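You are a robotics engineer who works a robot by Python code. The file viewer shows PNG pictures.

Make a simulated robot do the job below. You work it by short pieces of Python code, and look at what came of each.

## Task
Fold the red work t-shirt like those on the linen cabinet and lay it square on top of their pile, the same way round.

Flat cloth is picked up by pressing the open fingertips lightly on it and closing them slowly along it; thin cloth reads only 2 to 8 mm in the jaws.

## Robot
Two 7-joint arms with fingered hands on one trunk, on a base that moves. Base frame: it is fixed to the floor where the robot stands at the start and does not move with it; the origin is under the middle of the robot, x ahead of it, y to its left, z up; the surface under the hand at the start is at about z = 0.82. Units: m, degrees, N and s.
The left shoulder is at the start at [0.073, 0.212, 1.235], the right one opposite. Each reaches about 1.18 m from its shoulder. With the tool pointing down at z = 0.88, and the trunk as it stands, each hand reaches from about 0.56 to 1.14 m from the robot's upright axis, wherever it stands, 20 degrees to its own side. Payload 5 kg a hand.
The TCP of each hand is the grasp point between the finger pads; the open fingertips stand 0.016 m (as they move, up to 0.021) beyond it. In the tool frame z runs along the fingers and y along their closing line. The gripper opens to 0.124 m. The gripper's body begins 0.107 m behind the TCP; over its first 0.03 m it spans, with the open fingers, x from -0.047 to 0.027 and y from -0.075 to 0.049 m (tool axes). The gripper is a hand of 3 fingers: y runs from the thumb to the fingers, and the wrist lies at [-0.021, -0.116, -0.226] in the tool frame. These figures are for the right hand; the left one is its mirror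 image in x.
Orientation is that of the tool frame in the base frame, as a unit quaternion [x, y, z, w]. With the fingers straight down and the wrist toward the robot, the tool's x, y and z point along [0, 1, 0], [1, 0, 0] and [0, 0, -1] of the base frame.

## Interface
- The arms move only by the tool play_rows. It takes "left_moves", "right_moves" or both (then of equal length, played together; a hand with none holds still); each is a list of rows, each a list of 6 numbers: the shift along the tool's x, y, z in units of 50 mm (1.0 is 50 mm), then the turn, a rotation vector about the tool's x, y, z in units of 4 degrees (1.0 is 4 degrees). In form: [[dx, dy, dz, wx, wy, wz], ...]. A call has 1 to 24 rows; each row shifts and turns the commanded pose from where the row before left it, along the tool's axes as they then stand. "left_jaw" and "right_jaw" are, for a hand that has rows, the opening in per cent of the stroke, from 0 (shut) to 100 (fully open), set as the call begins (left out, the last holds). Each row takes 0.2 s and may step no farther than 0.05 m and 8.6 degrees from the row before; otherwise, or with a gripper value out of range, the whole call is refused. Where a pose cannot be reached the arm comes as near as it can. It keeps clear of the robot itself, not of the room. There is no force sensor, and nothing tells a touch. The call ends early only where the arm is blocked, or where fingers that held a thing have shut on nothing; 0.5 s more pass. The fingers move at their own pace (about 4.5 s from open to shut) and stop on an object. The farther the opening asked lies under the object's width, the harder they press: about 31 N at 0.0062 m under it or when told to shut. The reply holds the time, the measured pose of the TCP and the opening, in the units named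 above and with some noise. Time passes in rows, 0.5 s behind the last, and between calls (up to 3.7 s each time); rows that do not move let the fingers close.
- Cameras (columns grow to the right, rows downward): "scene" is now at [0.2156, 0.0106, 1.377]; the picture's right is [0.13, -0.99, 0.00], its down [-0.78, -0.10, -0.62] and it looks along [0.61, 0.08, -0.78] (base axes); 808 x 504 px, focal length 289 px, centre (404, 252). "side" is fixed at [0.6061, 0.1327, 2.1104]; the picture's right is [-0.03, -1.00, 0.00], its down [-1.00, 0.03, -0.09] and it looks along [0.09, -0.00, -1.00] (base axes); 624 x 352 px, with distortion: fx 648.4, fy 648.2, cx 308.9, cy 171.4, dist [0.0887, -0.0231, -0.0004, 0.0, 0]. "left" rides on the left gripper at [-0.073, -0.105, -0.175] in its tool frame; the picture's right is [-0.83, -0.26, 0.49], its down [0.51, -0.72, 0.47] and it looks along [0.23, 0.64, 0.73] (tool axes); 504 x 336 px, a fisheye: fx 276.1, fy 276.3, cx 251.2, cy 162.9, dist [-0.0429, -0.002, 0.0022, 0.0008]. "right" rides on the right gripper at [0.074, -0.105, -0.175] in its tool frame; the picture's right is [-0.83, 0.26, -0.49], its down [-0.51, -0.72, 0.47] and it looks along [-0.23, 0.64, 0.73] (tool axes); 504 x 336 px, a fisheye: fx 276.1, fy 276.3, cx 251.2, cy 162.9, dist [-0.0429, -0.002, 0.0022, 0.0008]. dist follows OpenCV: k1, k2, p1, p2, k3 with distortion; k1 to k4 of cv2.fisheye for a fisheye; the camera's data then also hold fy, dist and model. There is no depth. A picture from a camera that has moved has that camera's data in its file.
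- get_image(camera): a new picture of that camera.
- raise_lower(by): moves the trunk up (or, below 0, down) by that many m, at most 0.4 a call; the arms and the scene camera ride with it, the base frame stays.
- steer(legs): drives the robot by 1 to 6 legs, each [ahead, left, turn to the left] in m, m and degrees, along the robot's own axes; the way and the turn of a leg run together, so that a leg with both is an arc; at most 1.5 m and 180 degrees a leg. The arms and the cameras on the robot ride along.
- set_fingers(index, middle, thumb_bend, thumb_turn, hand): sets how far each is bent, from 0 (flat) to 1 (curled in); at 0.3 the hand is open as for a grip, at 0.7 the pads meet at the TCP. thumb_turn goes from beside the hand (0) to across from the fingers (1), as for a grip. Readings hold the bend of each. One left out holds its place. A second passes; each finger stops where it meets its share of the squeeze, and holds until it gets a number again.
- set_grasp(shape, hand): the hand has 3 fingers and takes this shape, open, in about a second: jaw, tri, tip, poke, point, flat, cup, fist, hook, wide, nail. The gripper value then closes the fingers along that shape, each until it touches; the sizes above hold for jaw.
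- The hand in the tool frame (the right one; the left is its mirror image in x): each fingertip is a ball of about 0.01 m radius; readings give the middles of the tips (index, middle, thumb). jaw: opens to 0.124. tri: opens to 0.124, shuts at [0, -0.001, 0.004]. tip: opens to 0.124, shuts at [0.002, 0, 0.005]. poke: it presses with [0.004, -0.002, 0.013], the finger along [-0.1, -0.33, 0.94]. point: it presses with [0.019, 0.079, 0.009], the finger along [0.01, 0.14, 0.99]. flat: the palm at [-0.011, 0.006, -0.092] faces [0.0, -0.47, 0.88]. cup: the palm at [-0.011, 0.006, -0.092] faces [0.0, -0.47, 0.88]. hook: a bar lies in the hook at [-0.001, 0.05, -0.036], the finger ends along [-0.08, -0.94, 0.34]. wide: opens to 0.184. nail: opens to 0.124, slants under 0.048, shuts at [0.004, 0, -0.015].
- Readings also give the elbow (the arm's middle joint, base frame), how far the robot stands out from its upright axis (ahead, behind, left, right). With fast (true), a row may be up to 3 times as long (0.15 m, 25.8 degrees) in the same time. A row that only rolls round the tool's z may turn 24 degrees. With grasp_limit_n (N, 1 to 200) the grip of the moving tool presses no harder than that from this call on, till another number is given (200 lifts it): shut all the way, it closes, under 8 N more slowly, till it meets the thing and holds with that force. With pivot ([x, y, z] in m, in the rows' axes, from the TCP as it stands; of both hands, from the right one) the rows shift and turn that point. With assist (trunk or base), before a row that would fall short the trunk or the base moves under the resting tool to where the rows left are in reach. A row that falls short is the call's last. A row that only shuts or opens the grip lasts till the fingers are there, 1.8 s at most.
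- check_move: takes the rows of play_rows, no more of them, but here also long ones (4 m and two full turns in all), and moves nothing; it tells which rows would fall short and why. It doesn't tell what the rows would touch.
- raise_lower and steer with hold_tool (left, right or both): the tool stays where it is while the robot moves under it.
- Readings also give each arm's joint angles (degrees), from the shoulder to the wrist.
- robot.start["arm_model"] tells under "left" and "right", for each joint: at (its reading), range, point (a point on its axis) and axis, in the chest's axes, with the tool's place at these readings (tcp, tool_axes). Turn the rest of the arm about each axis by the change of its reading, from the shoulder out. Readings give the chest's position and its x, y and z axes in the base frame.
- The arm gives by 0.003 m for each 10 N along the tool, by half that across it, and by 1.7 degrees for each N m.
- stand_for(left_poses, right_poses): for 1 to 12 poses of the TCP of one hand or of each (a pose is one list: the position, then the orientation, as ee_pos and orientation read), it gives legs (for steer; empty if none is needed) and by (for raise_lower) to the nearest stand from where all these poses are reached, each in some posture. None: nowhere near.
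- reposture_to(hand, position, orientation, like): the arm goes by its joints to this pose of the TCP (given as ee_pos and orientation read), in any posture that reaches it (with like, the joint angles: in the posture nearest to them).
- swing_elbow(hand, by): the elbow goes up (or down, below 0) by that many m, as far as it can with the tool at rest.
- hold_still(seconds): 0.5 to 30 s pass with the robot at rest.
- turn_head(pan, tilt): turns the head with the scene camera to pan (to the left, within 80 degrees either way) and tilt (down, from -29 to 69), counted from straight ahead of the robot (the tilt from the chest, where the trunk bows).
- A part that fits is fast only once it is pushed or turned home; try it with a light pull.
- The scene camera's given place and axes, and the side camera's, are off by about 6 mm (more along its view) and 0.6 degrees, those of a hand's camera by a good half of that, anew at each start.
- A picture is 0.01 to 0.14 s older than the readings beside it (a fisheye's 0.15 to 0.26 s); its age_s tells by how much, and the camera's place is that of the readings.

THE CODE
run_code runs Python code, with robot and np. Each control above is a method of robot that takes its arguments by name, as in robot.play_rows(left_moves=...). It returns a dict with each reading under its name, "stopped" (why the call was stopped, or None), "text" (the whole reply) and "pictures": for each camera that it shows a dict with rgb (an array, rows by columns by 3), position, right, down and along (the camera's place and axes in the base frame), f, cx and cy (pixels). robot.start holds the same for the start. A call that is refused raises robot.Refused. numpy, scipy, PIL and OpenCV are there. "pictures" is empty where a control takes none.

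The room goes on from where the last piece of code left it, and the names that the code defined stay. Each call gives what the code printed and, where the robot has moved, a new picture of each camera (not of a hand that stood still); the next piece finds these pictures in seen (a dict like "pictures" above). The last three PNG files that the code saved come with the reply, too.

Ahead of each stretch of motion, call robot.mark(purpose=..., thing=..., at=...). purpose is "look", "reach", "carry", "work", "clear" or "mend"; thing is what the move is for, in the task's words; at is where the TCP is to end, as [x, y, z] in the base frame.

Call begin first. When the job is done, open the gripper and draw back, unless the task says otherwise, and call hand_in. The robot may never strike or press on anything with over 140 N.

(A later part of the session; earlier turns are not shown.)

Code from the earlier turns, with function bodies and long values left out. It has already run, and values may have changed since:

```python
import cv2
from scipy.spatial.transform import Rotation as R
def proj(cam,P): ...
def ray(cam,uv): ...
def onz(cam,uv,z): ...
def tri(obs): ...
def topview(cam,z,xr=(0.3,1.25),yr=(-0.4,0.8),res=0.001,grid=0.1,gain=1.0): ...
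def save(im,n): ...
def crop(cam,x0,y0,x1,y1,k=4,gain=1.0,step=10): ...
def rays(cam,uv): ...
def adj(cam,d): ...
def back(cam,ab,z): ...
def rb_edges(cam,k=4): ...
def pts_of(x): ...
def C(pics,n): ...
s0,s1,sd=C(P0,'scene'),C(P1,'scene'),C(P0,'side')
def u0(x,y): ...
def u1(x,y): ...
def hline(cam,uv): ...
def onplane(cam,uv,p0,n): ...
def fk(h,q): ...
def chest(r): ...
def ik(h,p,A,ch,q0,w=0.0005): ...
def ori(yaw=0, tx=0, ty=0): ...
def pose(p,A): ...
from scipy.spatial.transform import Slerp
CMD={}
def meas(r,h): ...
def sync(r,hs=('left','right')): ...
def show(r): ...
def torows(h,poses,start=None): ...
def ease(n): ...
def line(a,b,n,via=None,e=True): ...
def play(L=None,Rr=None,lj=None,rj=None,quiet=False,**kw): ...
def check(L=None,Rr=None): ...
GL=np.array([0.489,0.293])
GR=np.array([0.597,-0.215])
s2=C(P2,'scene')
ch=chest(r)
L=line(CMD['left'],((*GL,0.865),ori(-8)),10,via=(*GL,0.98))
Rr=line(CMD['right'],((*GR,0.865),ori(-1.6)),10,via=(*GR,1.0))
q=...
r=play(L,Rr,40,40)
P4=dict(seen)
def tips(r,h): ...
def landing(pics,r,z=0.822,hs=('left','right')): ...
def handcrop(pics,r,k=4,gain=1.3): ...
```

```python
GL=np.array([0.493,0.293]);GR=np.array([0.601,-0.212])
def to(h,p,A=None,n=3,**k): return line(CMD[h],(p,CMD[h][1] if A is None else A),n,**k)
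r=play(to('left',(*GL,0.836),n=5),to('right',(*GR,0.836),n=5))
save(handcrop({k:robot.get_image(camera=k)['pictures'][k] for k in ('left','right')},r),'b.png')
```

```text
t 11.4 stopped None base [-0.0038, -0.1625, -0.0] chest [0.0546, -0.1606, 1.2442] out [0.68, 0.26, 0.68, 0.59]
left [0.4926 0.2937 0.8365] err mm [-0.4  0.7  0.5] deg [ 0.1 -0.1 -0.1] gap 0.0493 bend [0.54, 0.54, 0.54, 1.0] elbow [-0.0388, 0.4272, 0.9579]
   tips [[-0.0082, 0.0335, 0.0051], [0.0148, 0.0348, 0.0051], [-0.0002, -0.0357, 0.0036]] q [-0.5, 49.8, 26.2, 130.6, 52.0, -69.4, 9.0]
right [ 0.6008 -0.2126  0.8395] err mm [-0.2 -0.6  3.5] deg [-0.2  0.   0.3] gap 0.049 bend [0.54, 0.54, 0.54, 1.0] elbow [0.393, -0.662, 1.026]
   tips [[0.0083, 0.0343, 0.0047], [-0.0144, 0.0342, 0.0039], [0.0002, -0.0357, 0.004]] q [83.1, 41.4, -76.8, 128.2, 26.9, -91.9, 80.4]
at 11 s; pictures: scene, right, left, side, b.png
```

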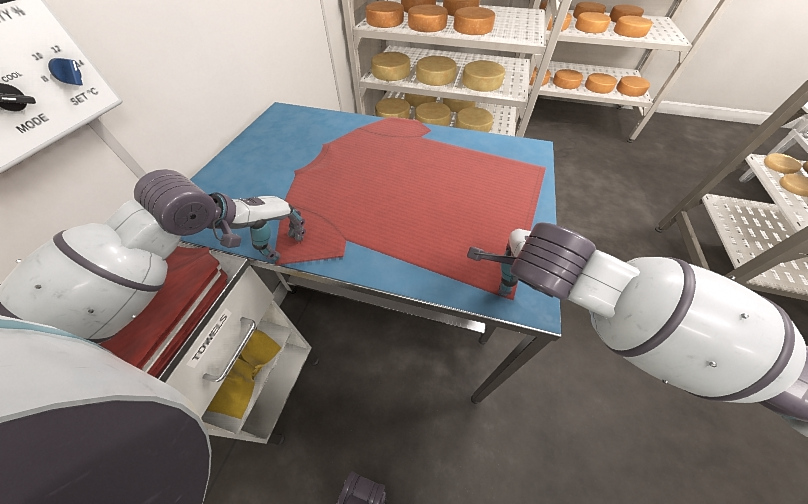

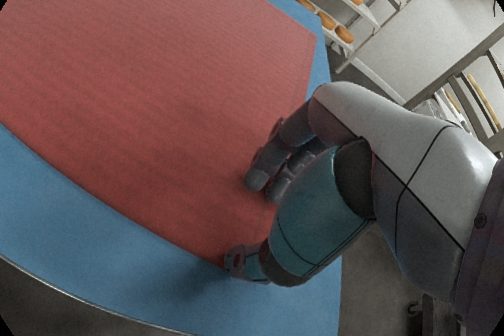

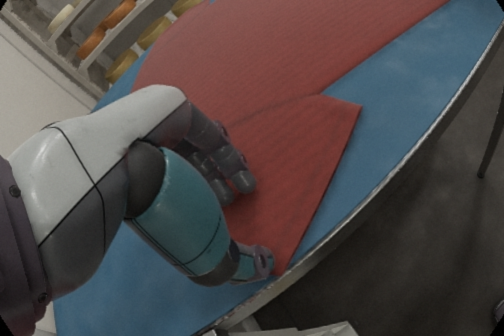

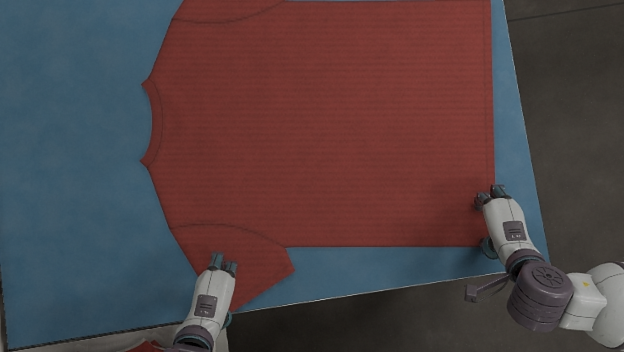

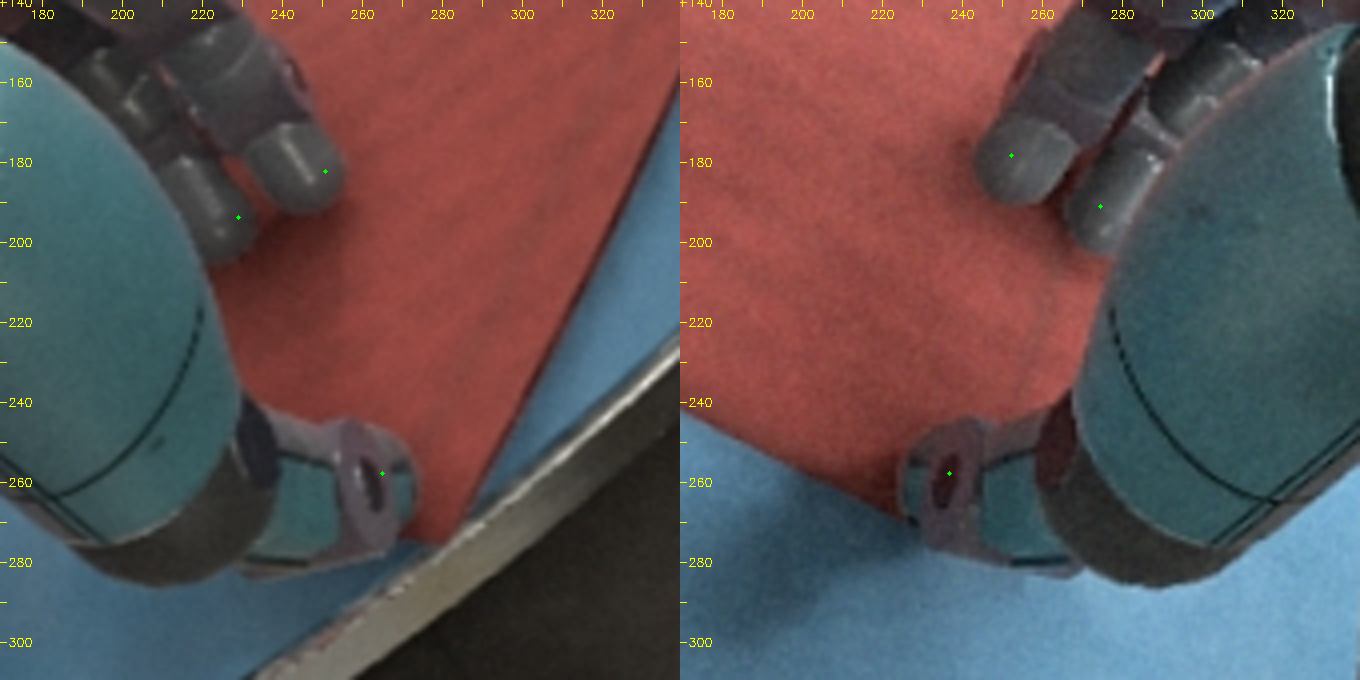

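```python
r=play(to('left',(*GL,0.8315),n=2))
```

```text
t 12.0 stopped None base [-0.0038, -0.1625, -0.0] chest [0.0544, -0.1607, 1.2442] out [0.68, 0.26, 0.68, 0.59]
left [0.4928 0.2938 0.8338] err mm [-0.2  0.8  2.3] deg [ 0.1 -0.2 -0.2] gap 0.0497 bend [0.54, 0.54, 0.54, 1.0] elbow [-0.0401, 0.4259, 0.9572]
   tips [[-0.0082, 0.0335, 0.0051], [0.0148, 0.0348, 0.0051], [-0.0002, -0.0357, 0.0036]] q [-0.5, 49.7, 26.0, 130.4, 51.8, -69.0, 8.8]
right [ 0.6008 -0.2126  0.8397] err mm [-0.2 -0.6  3.7] deg [-0.2 -0.1  0.3] gap 0.0486 bend [0.54, 0.54, 0.54, 1.0] elbow [0.393, -0.662, 1.026]
   tips [[0.0083, 0.0343, 0.0047], [-0.0157, 0.0337, 0.0052], [0.0002, -0.0357, 0.004]] q [83.2, 41.4, -76.8, 128.2, 26.7, -91.9, 80.5]
at 12 s; pictures: scene, side
```

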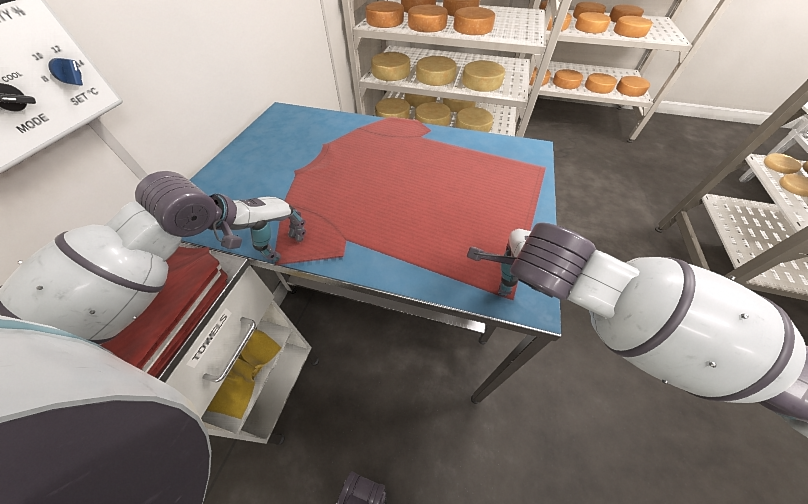

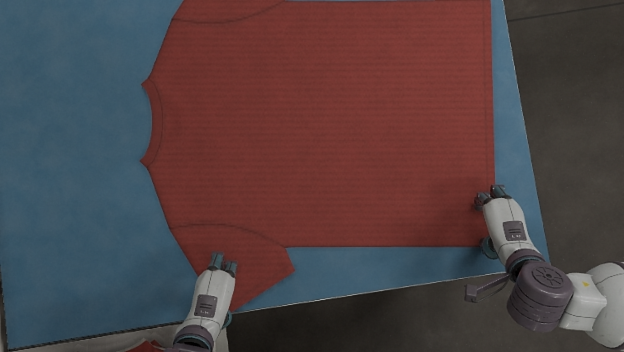

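```python
robot.mark(purpose='reach',thing='near sleeve and hem corner of the red t-shirt',at=[0.493,0.293,0.833])
L=to('left',(*GL,0.831),ori(-8,0,-1.0),n=1);Rr=to('right',(*GR,0.8365),ori(-1.6,0,-0.7),n=1)
r=play(L*11,Rr*11,0,0)
def grab(ns=('scene','side','left','right')): return {k:robot.get_image(camera=k)['pictures'][k] for k in ns}
save(handcrop(grab(('left','right')),r),'b.png')
```

```text
t 14.7 stopped None base [-0.0038, -0.1625, -0.0] chest [0.0546, -0.1607, 1.244] out [0.66, 0.26, 0.67, 0.59]
left [0.4929 0.2936 0.8326] err mm [-0.1  0.6  1.6] deg [-0.3  0.1 -0.2] gap 0.0049 bend [0.72, 0.73, 0.62, 1.0] elbow [-0.0431, 0.4231, 0.9541]
   tips [[-0.0079, -0.0003, 0.0024], [0.0152, -0.0021, 0.0015], [0.0001, -0.0163, 0.0003]] q [-0.9, 49.1, 26.3, 130.4, 51.7, -68.3, 8.3]
right [ 0.6003 -0.2116  0.8388] err mm [-0.7  0.4  2.3] deg [-0.   0.2  0.3] gap 0.0035 bend [0.71, 0.72, 0.62, 1.0] elbow [0.3918, -0.6621, 1.0252]
   tips [[0.0083, -0.0007, 0.0041], [-0.0147, -0.0002, 0.0024], [-0.0006, -0.0213, 0.0016]] q [82.9, 41.5, -76.9, 128.4, 26.1, -91.7, 80.7]
at 15 s; pictures: scene, right, left, side, b.png
```

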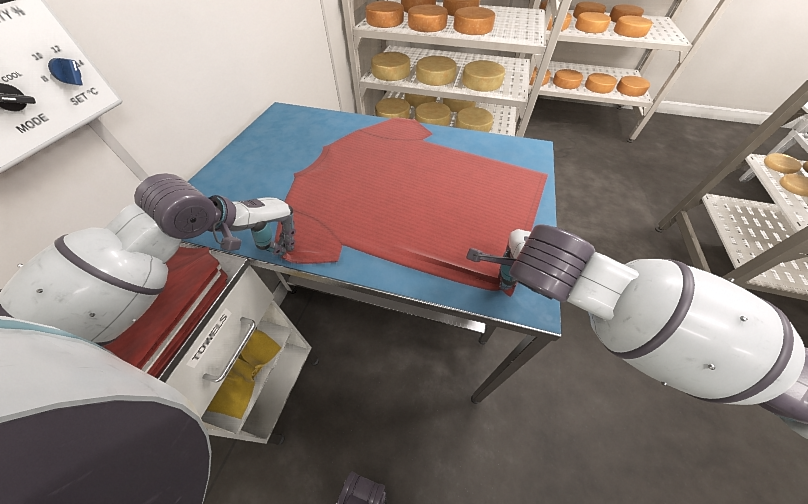

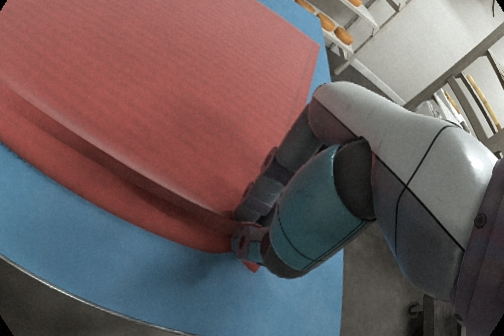

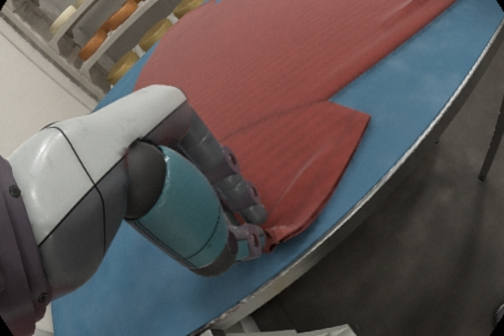

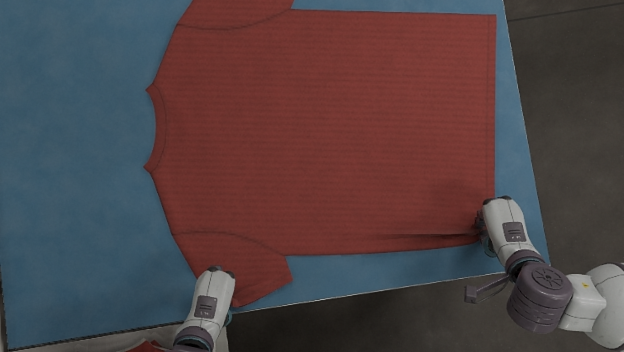

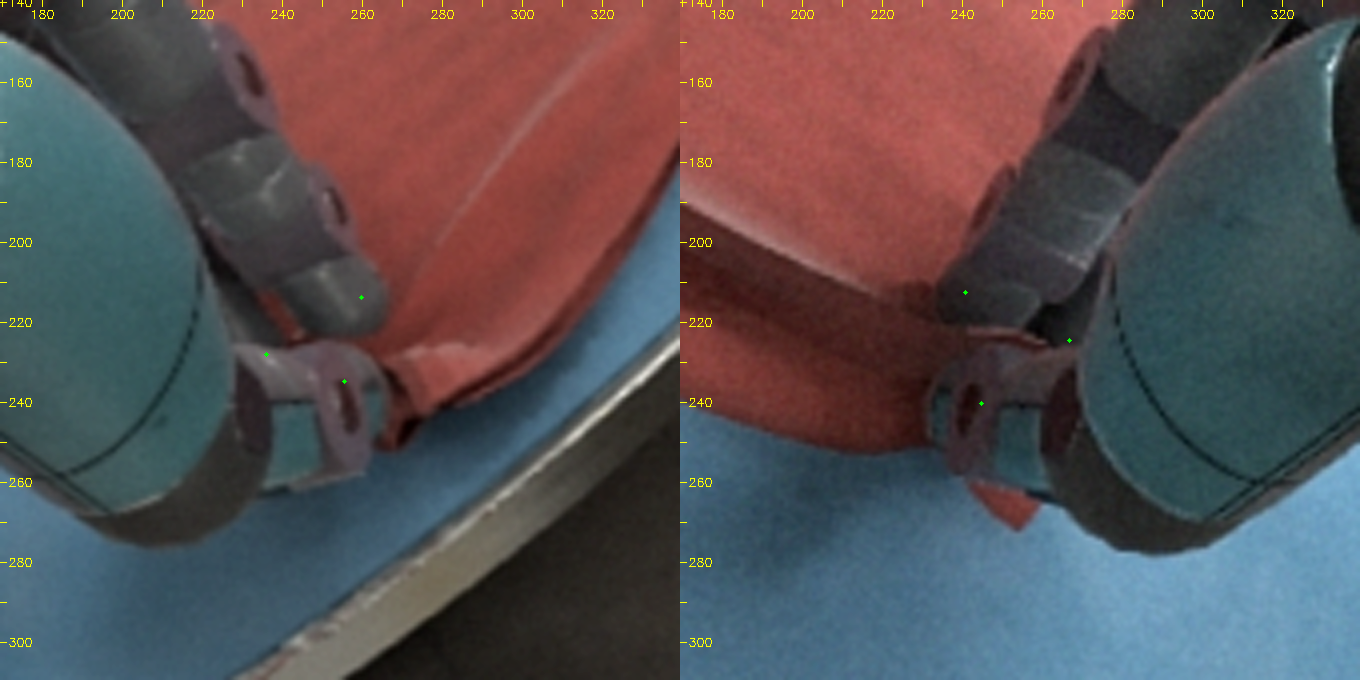

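```python
P5=grab()
save(topview(C(P5,'side'),0.822,xr=(0.38,1.12),yr=(-0.35,0.6),res=0.0007,gain=1.5,grid=0.05),'a.png')
save(topview(C(P5,'scene'),0.822,xr=(0.38,1.25),yr=(-0.35,0.6),res=0.0008,gain=1.1,grid=0.05),'b.png')
```

```text
at 15 s; pictures: a.png, b.png
```

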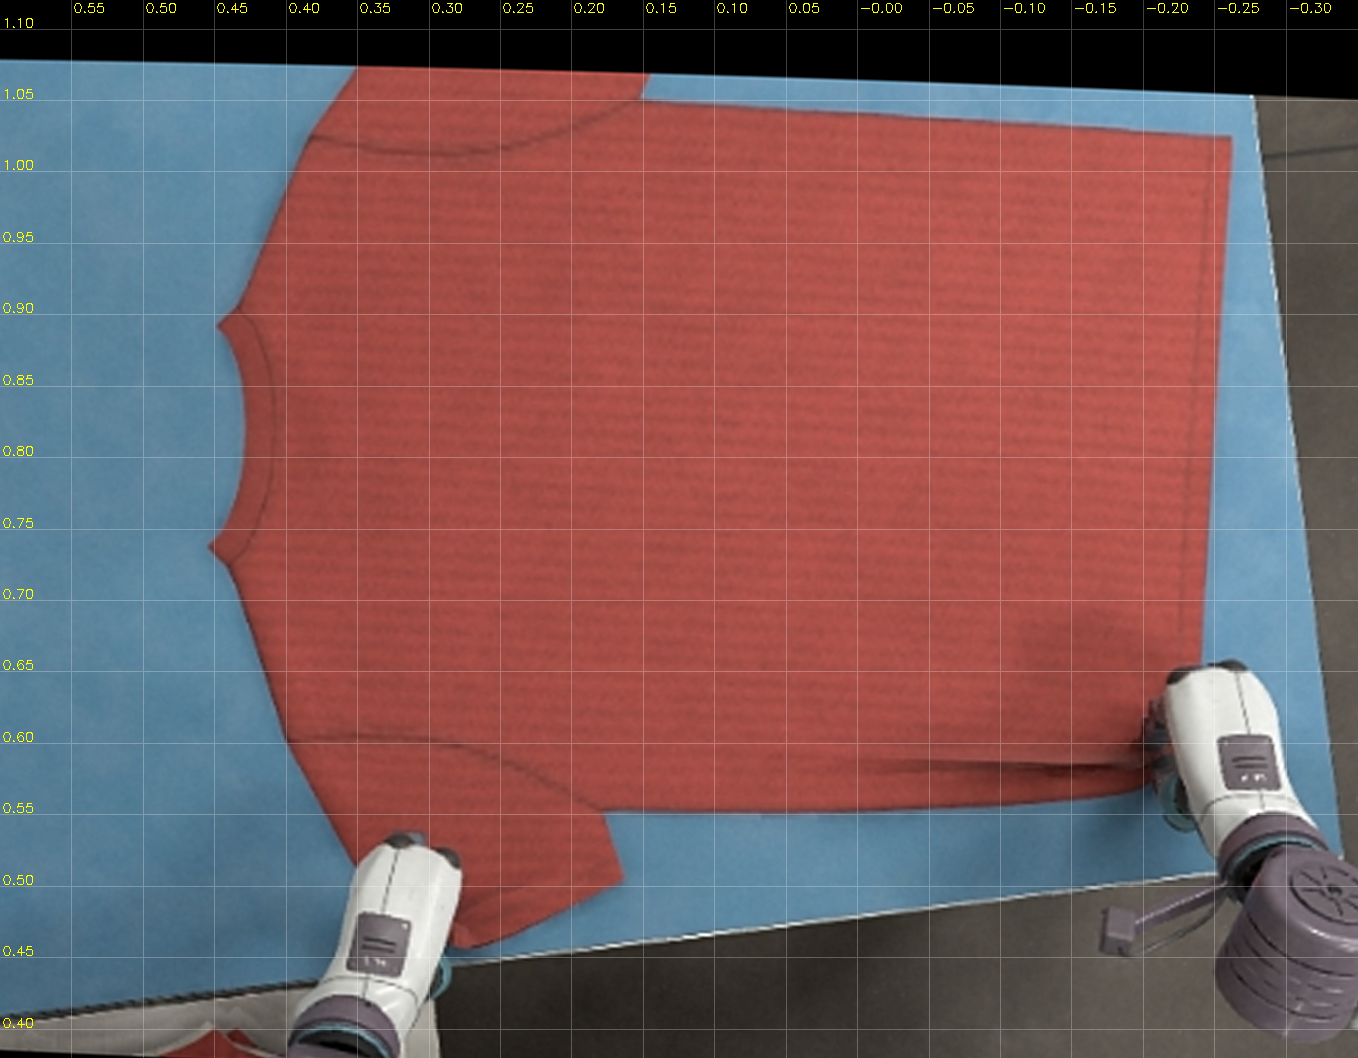

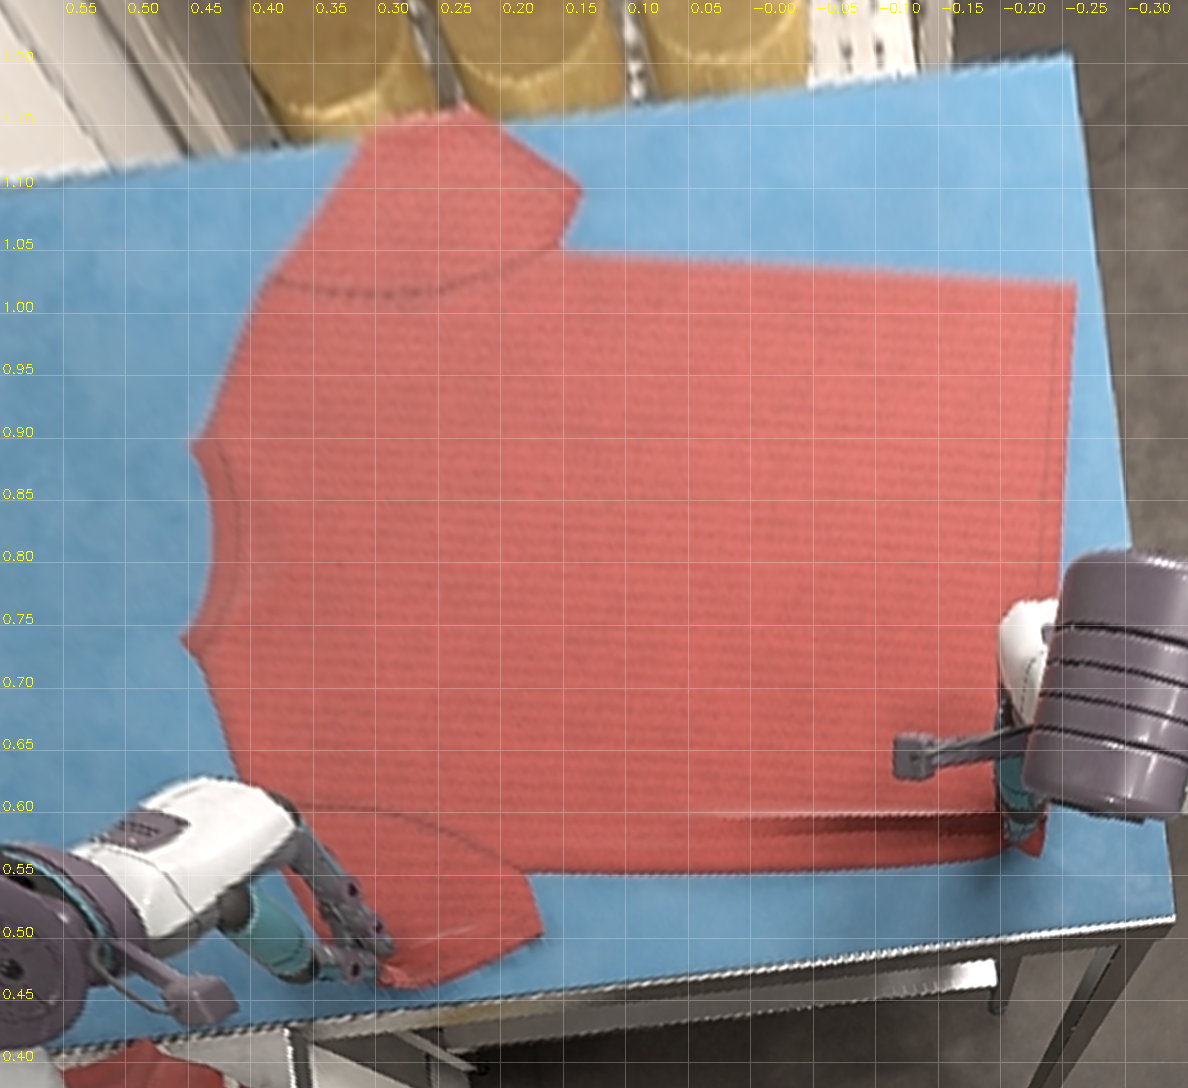

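```python
robot.mark(purpose='work',thing='red t-shirt: lift the near side and draw the far sleeve onto the table',at=[0.432,0.297,0.895])
L=line(CMD['left'],((0.432,0.297,0.895),ori(-5,0,0)),9,via=(0.485,0.294,0.875))
Rr=line(CMD['right'],((0.562,-0.211,0.875),ori(1,0,0)),9,via=(0.598,-0.212,0.865))
check(L,Rr)
r=play(L,Rr)
P6=grab()
save(topview(C(P6,'side'),0.822,xr=(0.38,1.12),yr=(-0.35,0.6),res=0.0007,gain=1.5,grid=0.05),'a.png')
save(topview(C(P6,'scene'),0.822,xr=(0.38,1.25),yr=(-0.35,0.6),res=0.0008,gain=1.1,grid=0.05),'b.png')
```

```text
every row is in reach
left fingertips at the last pose, as now bent (base frame): [[0.431, 0.29, 0.891], [0.432, 0.312, 0.893], [0.415, 0.3, 0.893]]
right fingertips at the last pose, as now bent (base frame): [[0.561, -0.202, 0.871], [0.562, -0.226, 0.872], [0.542, -0.211, 0.873]]
t 17.2 stopped None base [-0.0038, -0.1625, -0.0] chest [0.0554, -0.1606, 1.2443] out [0.62, 0.26, 0.66, 0.59]
left [0.4326 0.2973 0.8948] err mm [ 0.6  0.3 -0.2] deg [-0.  -0.2 -0.4] gap 0.0 bend [0.71, 0.73, 0.64, 1.0] elbow [-0.087, 0.4129, 0.964]
   tips [[-0.0079, 0.0004, 0.0042], [0.0163, -0.0037, 0.0018], [0.0003, -0.0156, 0.0026]] q [-7.9, 46.3, 40.4, 139.3, 56.8, -76.3, 10.1]
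right [ 0.5622 -0.2108  0.8747] err mm [ 0.2  0.2 -0.3] deg [-0.2 -0.1  0.1] gap 0.0 bend [0.71, 0.72, 0.63, 1.0] elbow [0.394, -0.6689, 1.0371]
   tips [[0.0094, -0.0013, 0.0044], [-0.0104, -0.001, 0.0046], [-0.0005, -0.018, 0.0022]] q [84.4, 42.5, -75.9, 134.9, 29.1, -96.0, 80.8]
at 18 s; pictures: scene, right, left, side, a.png, b.png
```

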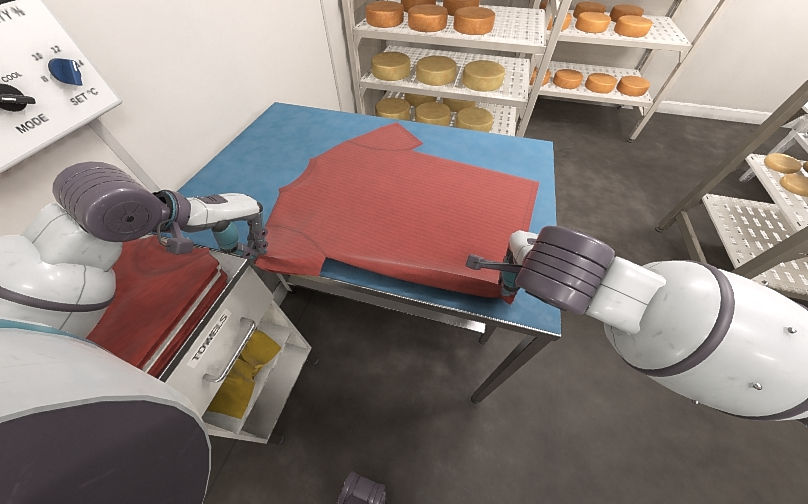

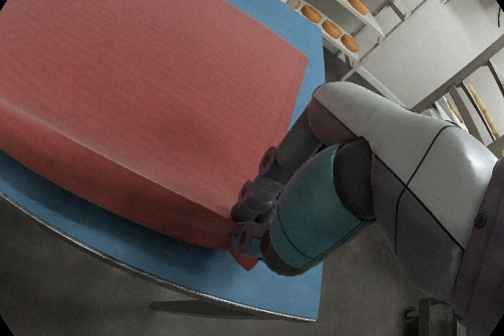

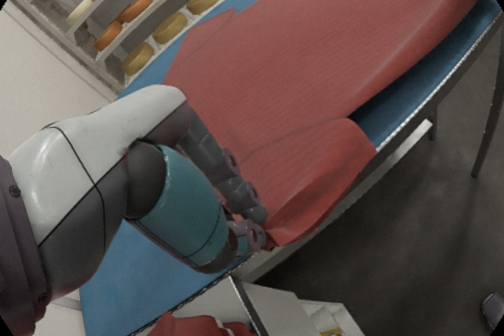

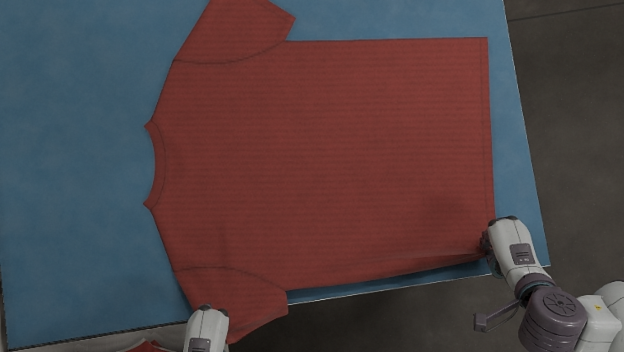

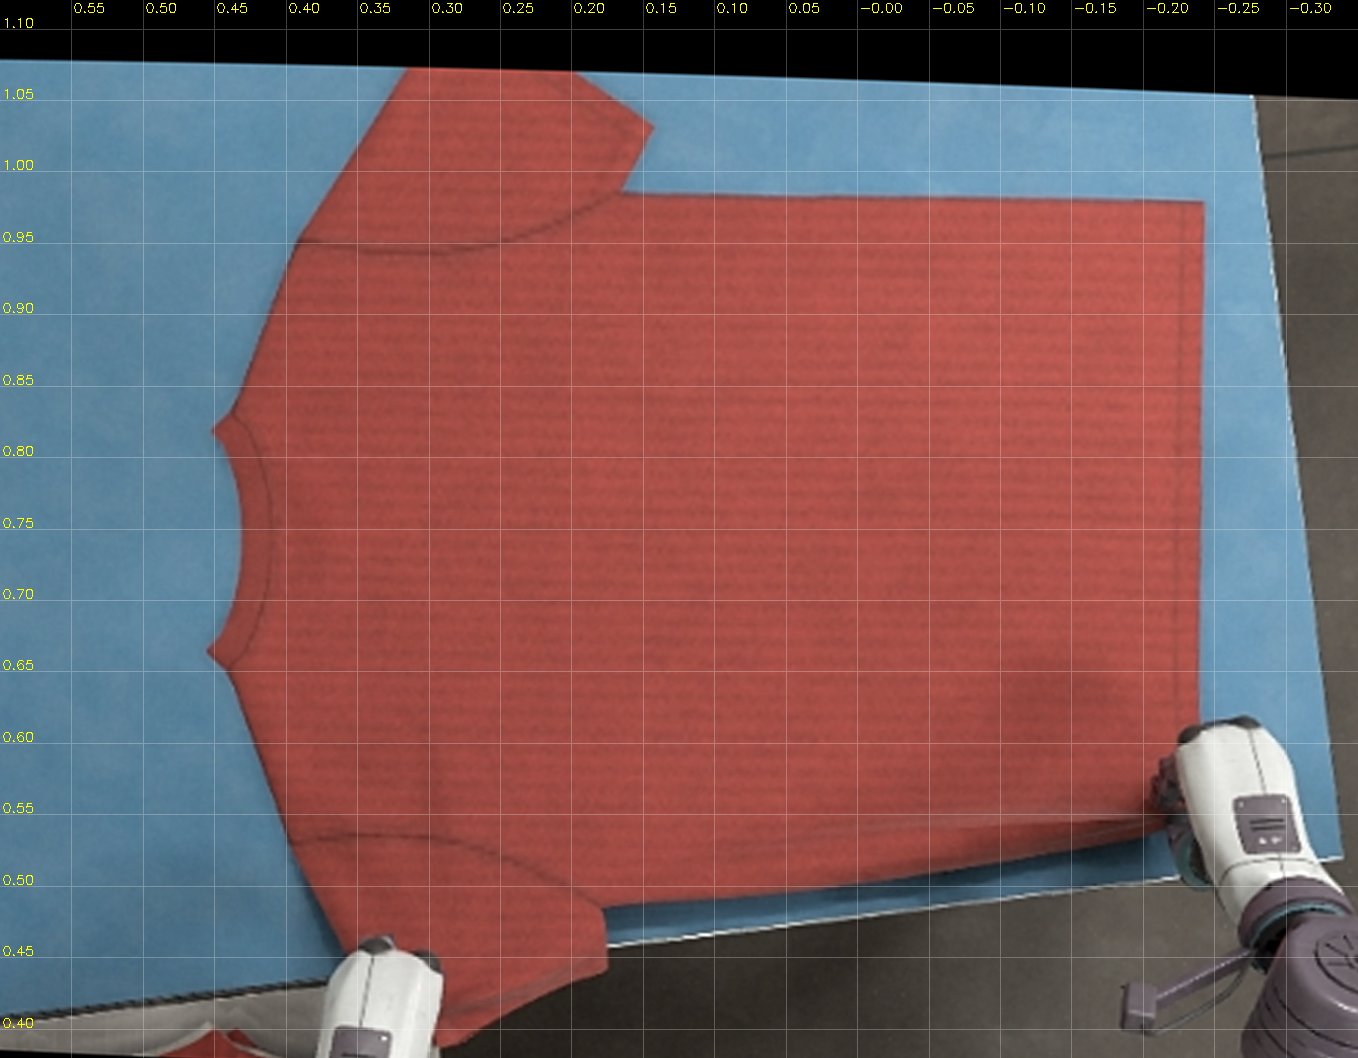

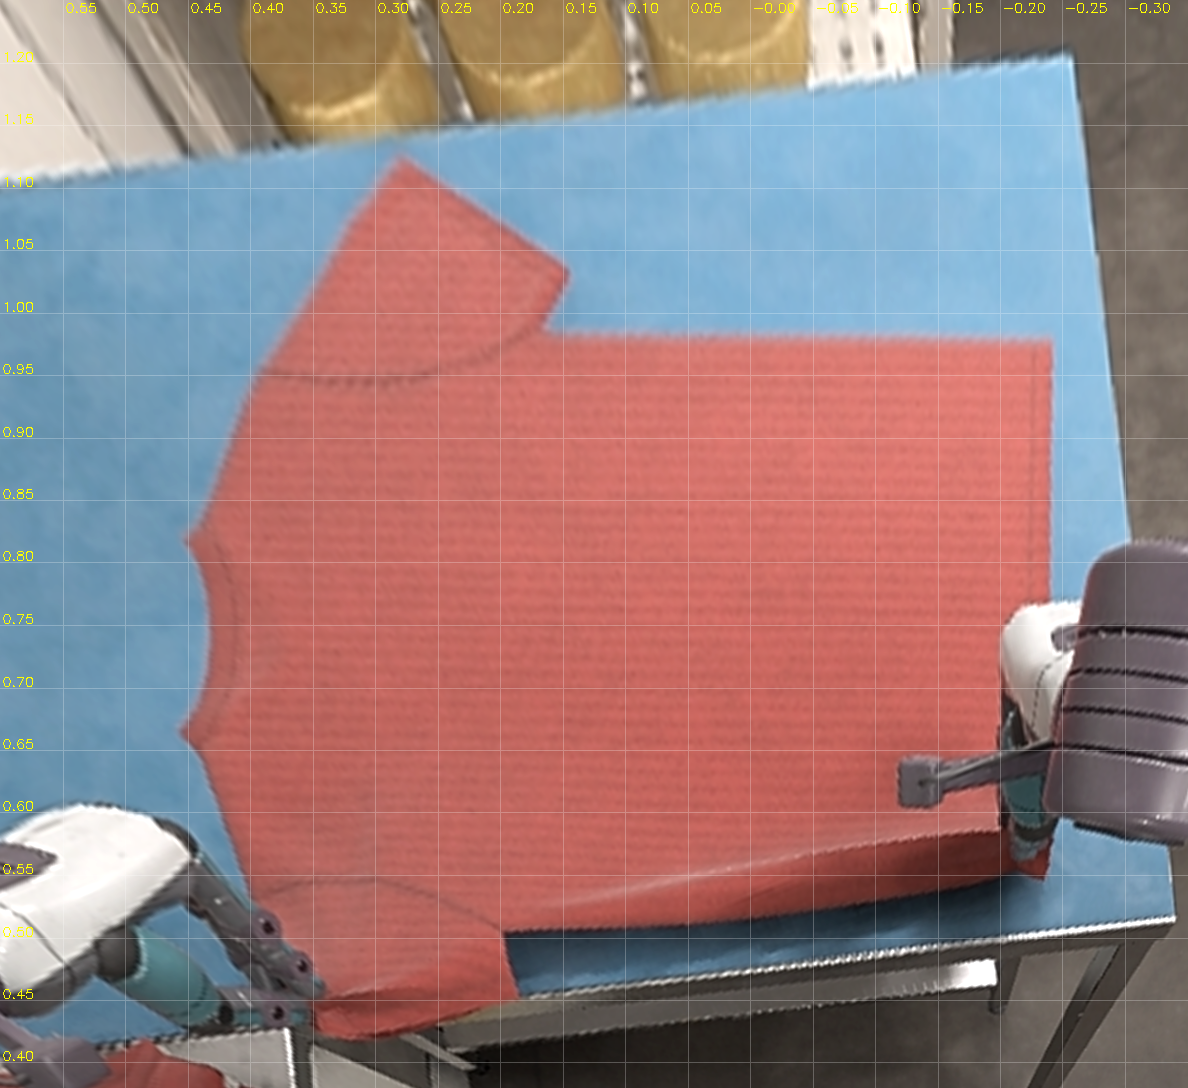

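```python
from scipy.interpolate import CubicSpline
def spline(h,pts,As,n,e=True):
    P=np.array([CMD[h][0]]+[np.array(p,float) for p in pts]);A=[CMD[h][1]]+list(As)
    k=np.linspace(0,1,len(P));cs=CubicSpline(k,P,bc_type='natural');sl=Slerp(k,R.from_matrix(A))
    ts=np.clip(ease(n) if e else np.arange(1,n+1)/n,0,1)
    return [(cs(t),sl(t).as_matrix()) for t in ts]
robot.mark(purpose='work',thing='red t-shirt: fold the near side over',at=[0.735,0.298,0.925])
L=spline('left',[(0.50,0.30,0.962),(0.585,0.302,0.998),(0.665,0.30,0.975),(0.735,0.298,0.925)],[ori(-4),ori(-3,0,4),ori(-2,0,8),ori(-2,0,12)],16)
Rr=spline('right',[(0.578,-0.212,0.885),(0.598,-0.213,0.890),(0.618,-0.213,0.884),(0.635,-0.213,0.872)],[ori(0),ori(0,0,4),ori(0,0,8),ori(0,0,12)],16)
check(L,Rr)
r=play(L,Rr)
def views(xr=(0.38,1.15),yr=(-0.35,0.6),z=0.826):
    P=grab()
    save(topview(C(P,'side'),z,xr=xr,yr=yr,res=0.0008,gain=1.6,grid=0.05),'a.png')
    save(topview(C(P,'scene'),z,xr=xr,yr=yr,res=0.0008,gain=1.15,grid=0.05),'b.png')
    return P
P7=views()
```

```text
every row is in reach
left fingertips at the last pose, as now bent (base frame): [[0.734, 0.29, 0.921], [0.732, 0.314, 0.924], [0.719, 0.299, 0.927]]
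right fingertips at the last pose, as now bent (base frame): [[0.634, -0.204, 0.868], [0.634, -0.224, 0.868], [0.616, -0.213, 0.873]]
t 21.7 stopped None base [-0.0038, -0.1625, -0.0] chest [0.055, -0.1607, 1.2443] out [0.81, 0.26, 0.7, 0.58]
left [0.7353 0.2981 0.9254] err mm [0.3 0.1 0.4] deg [-0.2  0.2 -0.4] gap 0.0 bend [0.71, 0.73, 0.64, 1.0] elbow [0.3013, 0.4461, 1.3831]
   tips [[-0.0079, 0.0004, 0.0042], [0.0163, -0.0037, 0.0018], [0.0003, -0.0156, 0.0026]] q [-22.8, 122.7, 25.4, 97.6, 95.3, -36.7, 30.3]
right [ 0.6354 -0.2129  0.8724] err mm [0.4 0.1 0.4] deg [ 0.1 -0.2  0.1] gap 0.0 bend [0.71, 0.72, 0.63, 1.0] elbow [0.4209, -0.6472, 1.0511]
   tips [[0.0094, -0.0013, 0.0044], [-0.0104, -0.001, 0.0046], [-0.0005, -0.018, 0.0022]] q [87.9, 39.1, -71.1, 119.4, 45.4, -92.7, 71.9]
at 22 s; pictures: scene, right, left, side, a.png, b.png
```

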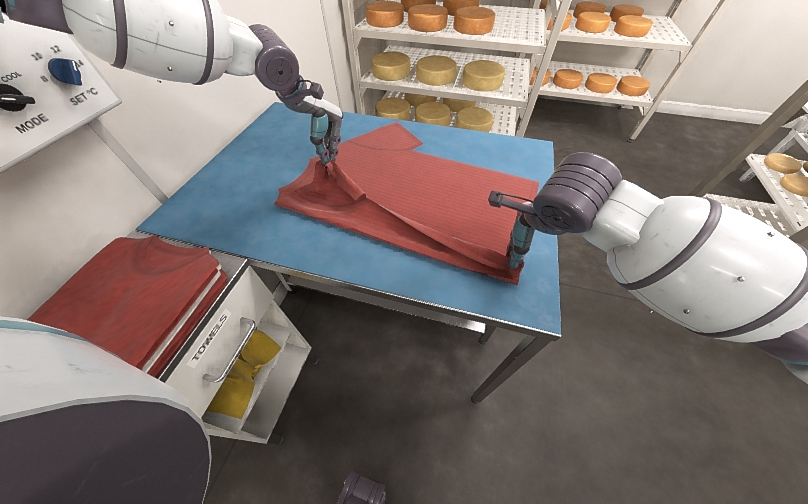

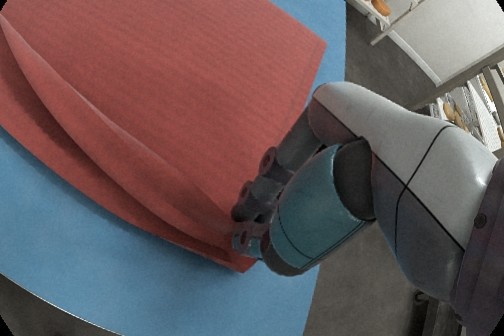

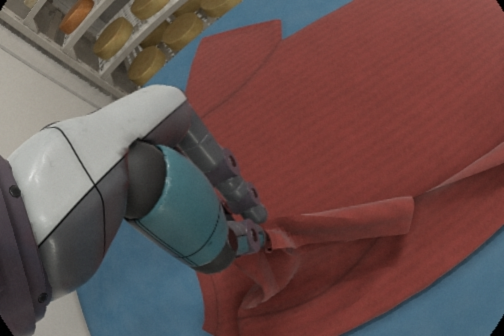

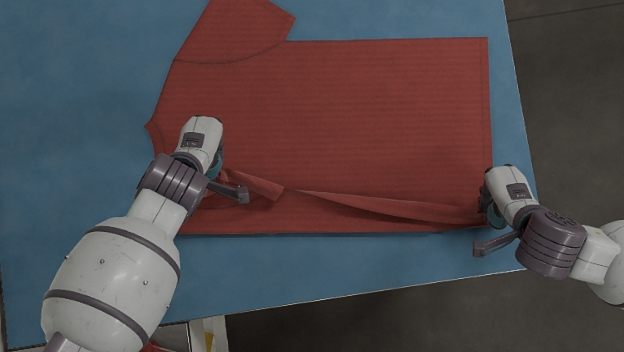

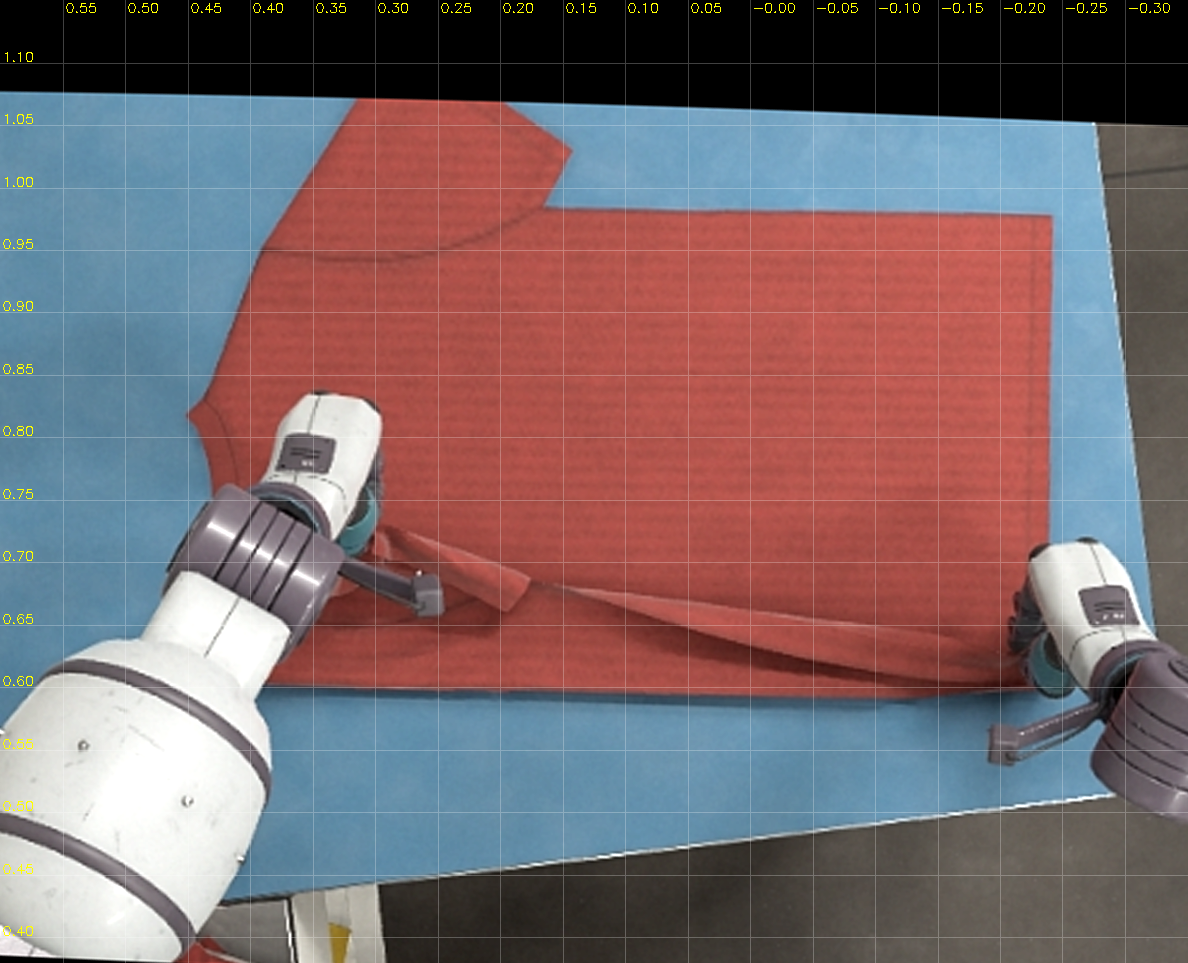

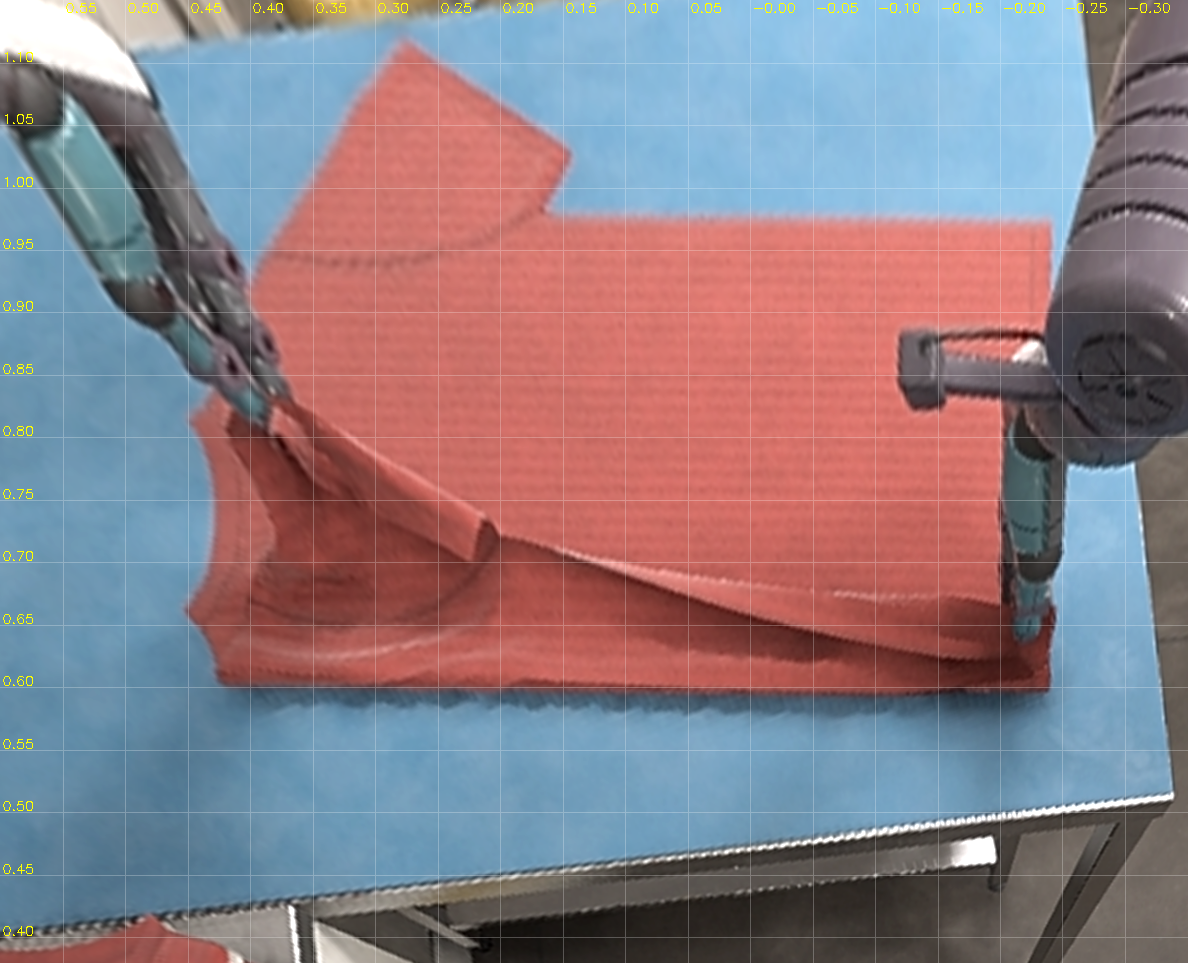

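```python
robot.mark(purpose='work',thing='red t-shirt: fold the near side over',at=[0.785,0.298,0.845])
L=line(CMD['left'],((0.785,0.298,0.845),ori(-2,0,-6)),8)
Rr=line(CMD['right'],((0.648,-0.213,0.849),ori(0,0,-6)),8)
r=play(L,Rr)
P8=views()
save(handcrop(P8,r),'c.png')
```

```text
t 24.3 stopped None base [-0.0038, -0.1625, -0.0] chest [0.0549, -0.1606, 1.2448] out [0.83, 0.26, 0.71, 0.58]
left [0.785  0.2979 0.8454] err mm [ 0.  -0.1  0.4] deg [ 0.1  0.2 -0.2] gap 0.0 bend [0.71, 0.73, 0.64, 1.0] elbow [0.3099, 0.461, 1.3089]
   tips [[-0.0079, 0.0004, 0.0042], [0.0163, -0.0037, 0.0018], [0.0003, -0.0156, 0.0026]] q [-38.5, 118.7, 34.0, 97.6, 48.0, -22.7, 67.5]
right [ 0.6479 -0.2128  0.8496] err mm [-0.1  0.2  0.6] deg [-0.1  0.1 -0. ] gap 0.0 bend [0.71, 0.72, 0.63, 1.0] elbow [0.3971, -0.661, 1.03]
   tips [[0.0089, 0.0007, 0.0042], [-0.0108, -0.0003, 0.0037], [-0.0005, -0.018, 0.0022]] q [83.7, 41.2, -76.4, 124.9, 22.0, -87.5, 77.9]
at 24 s; pictures: scene, right, left, side, a.png, b.png, c.png
```

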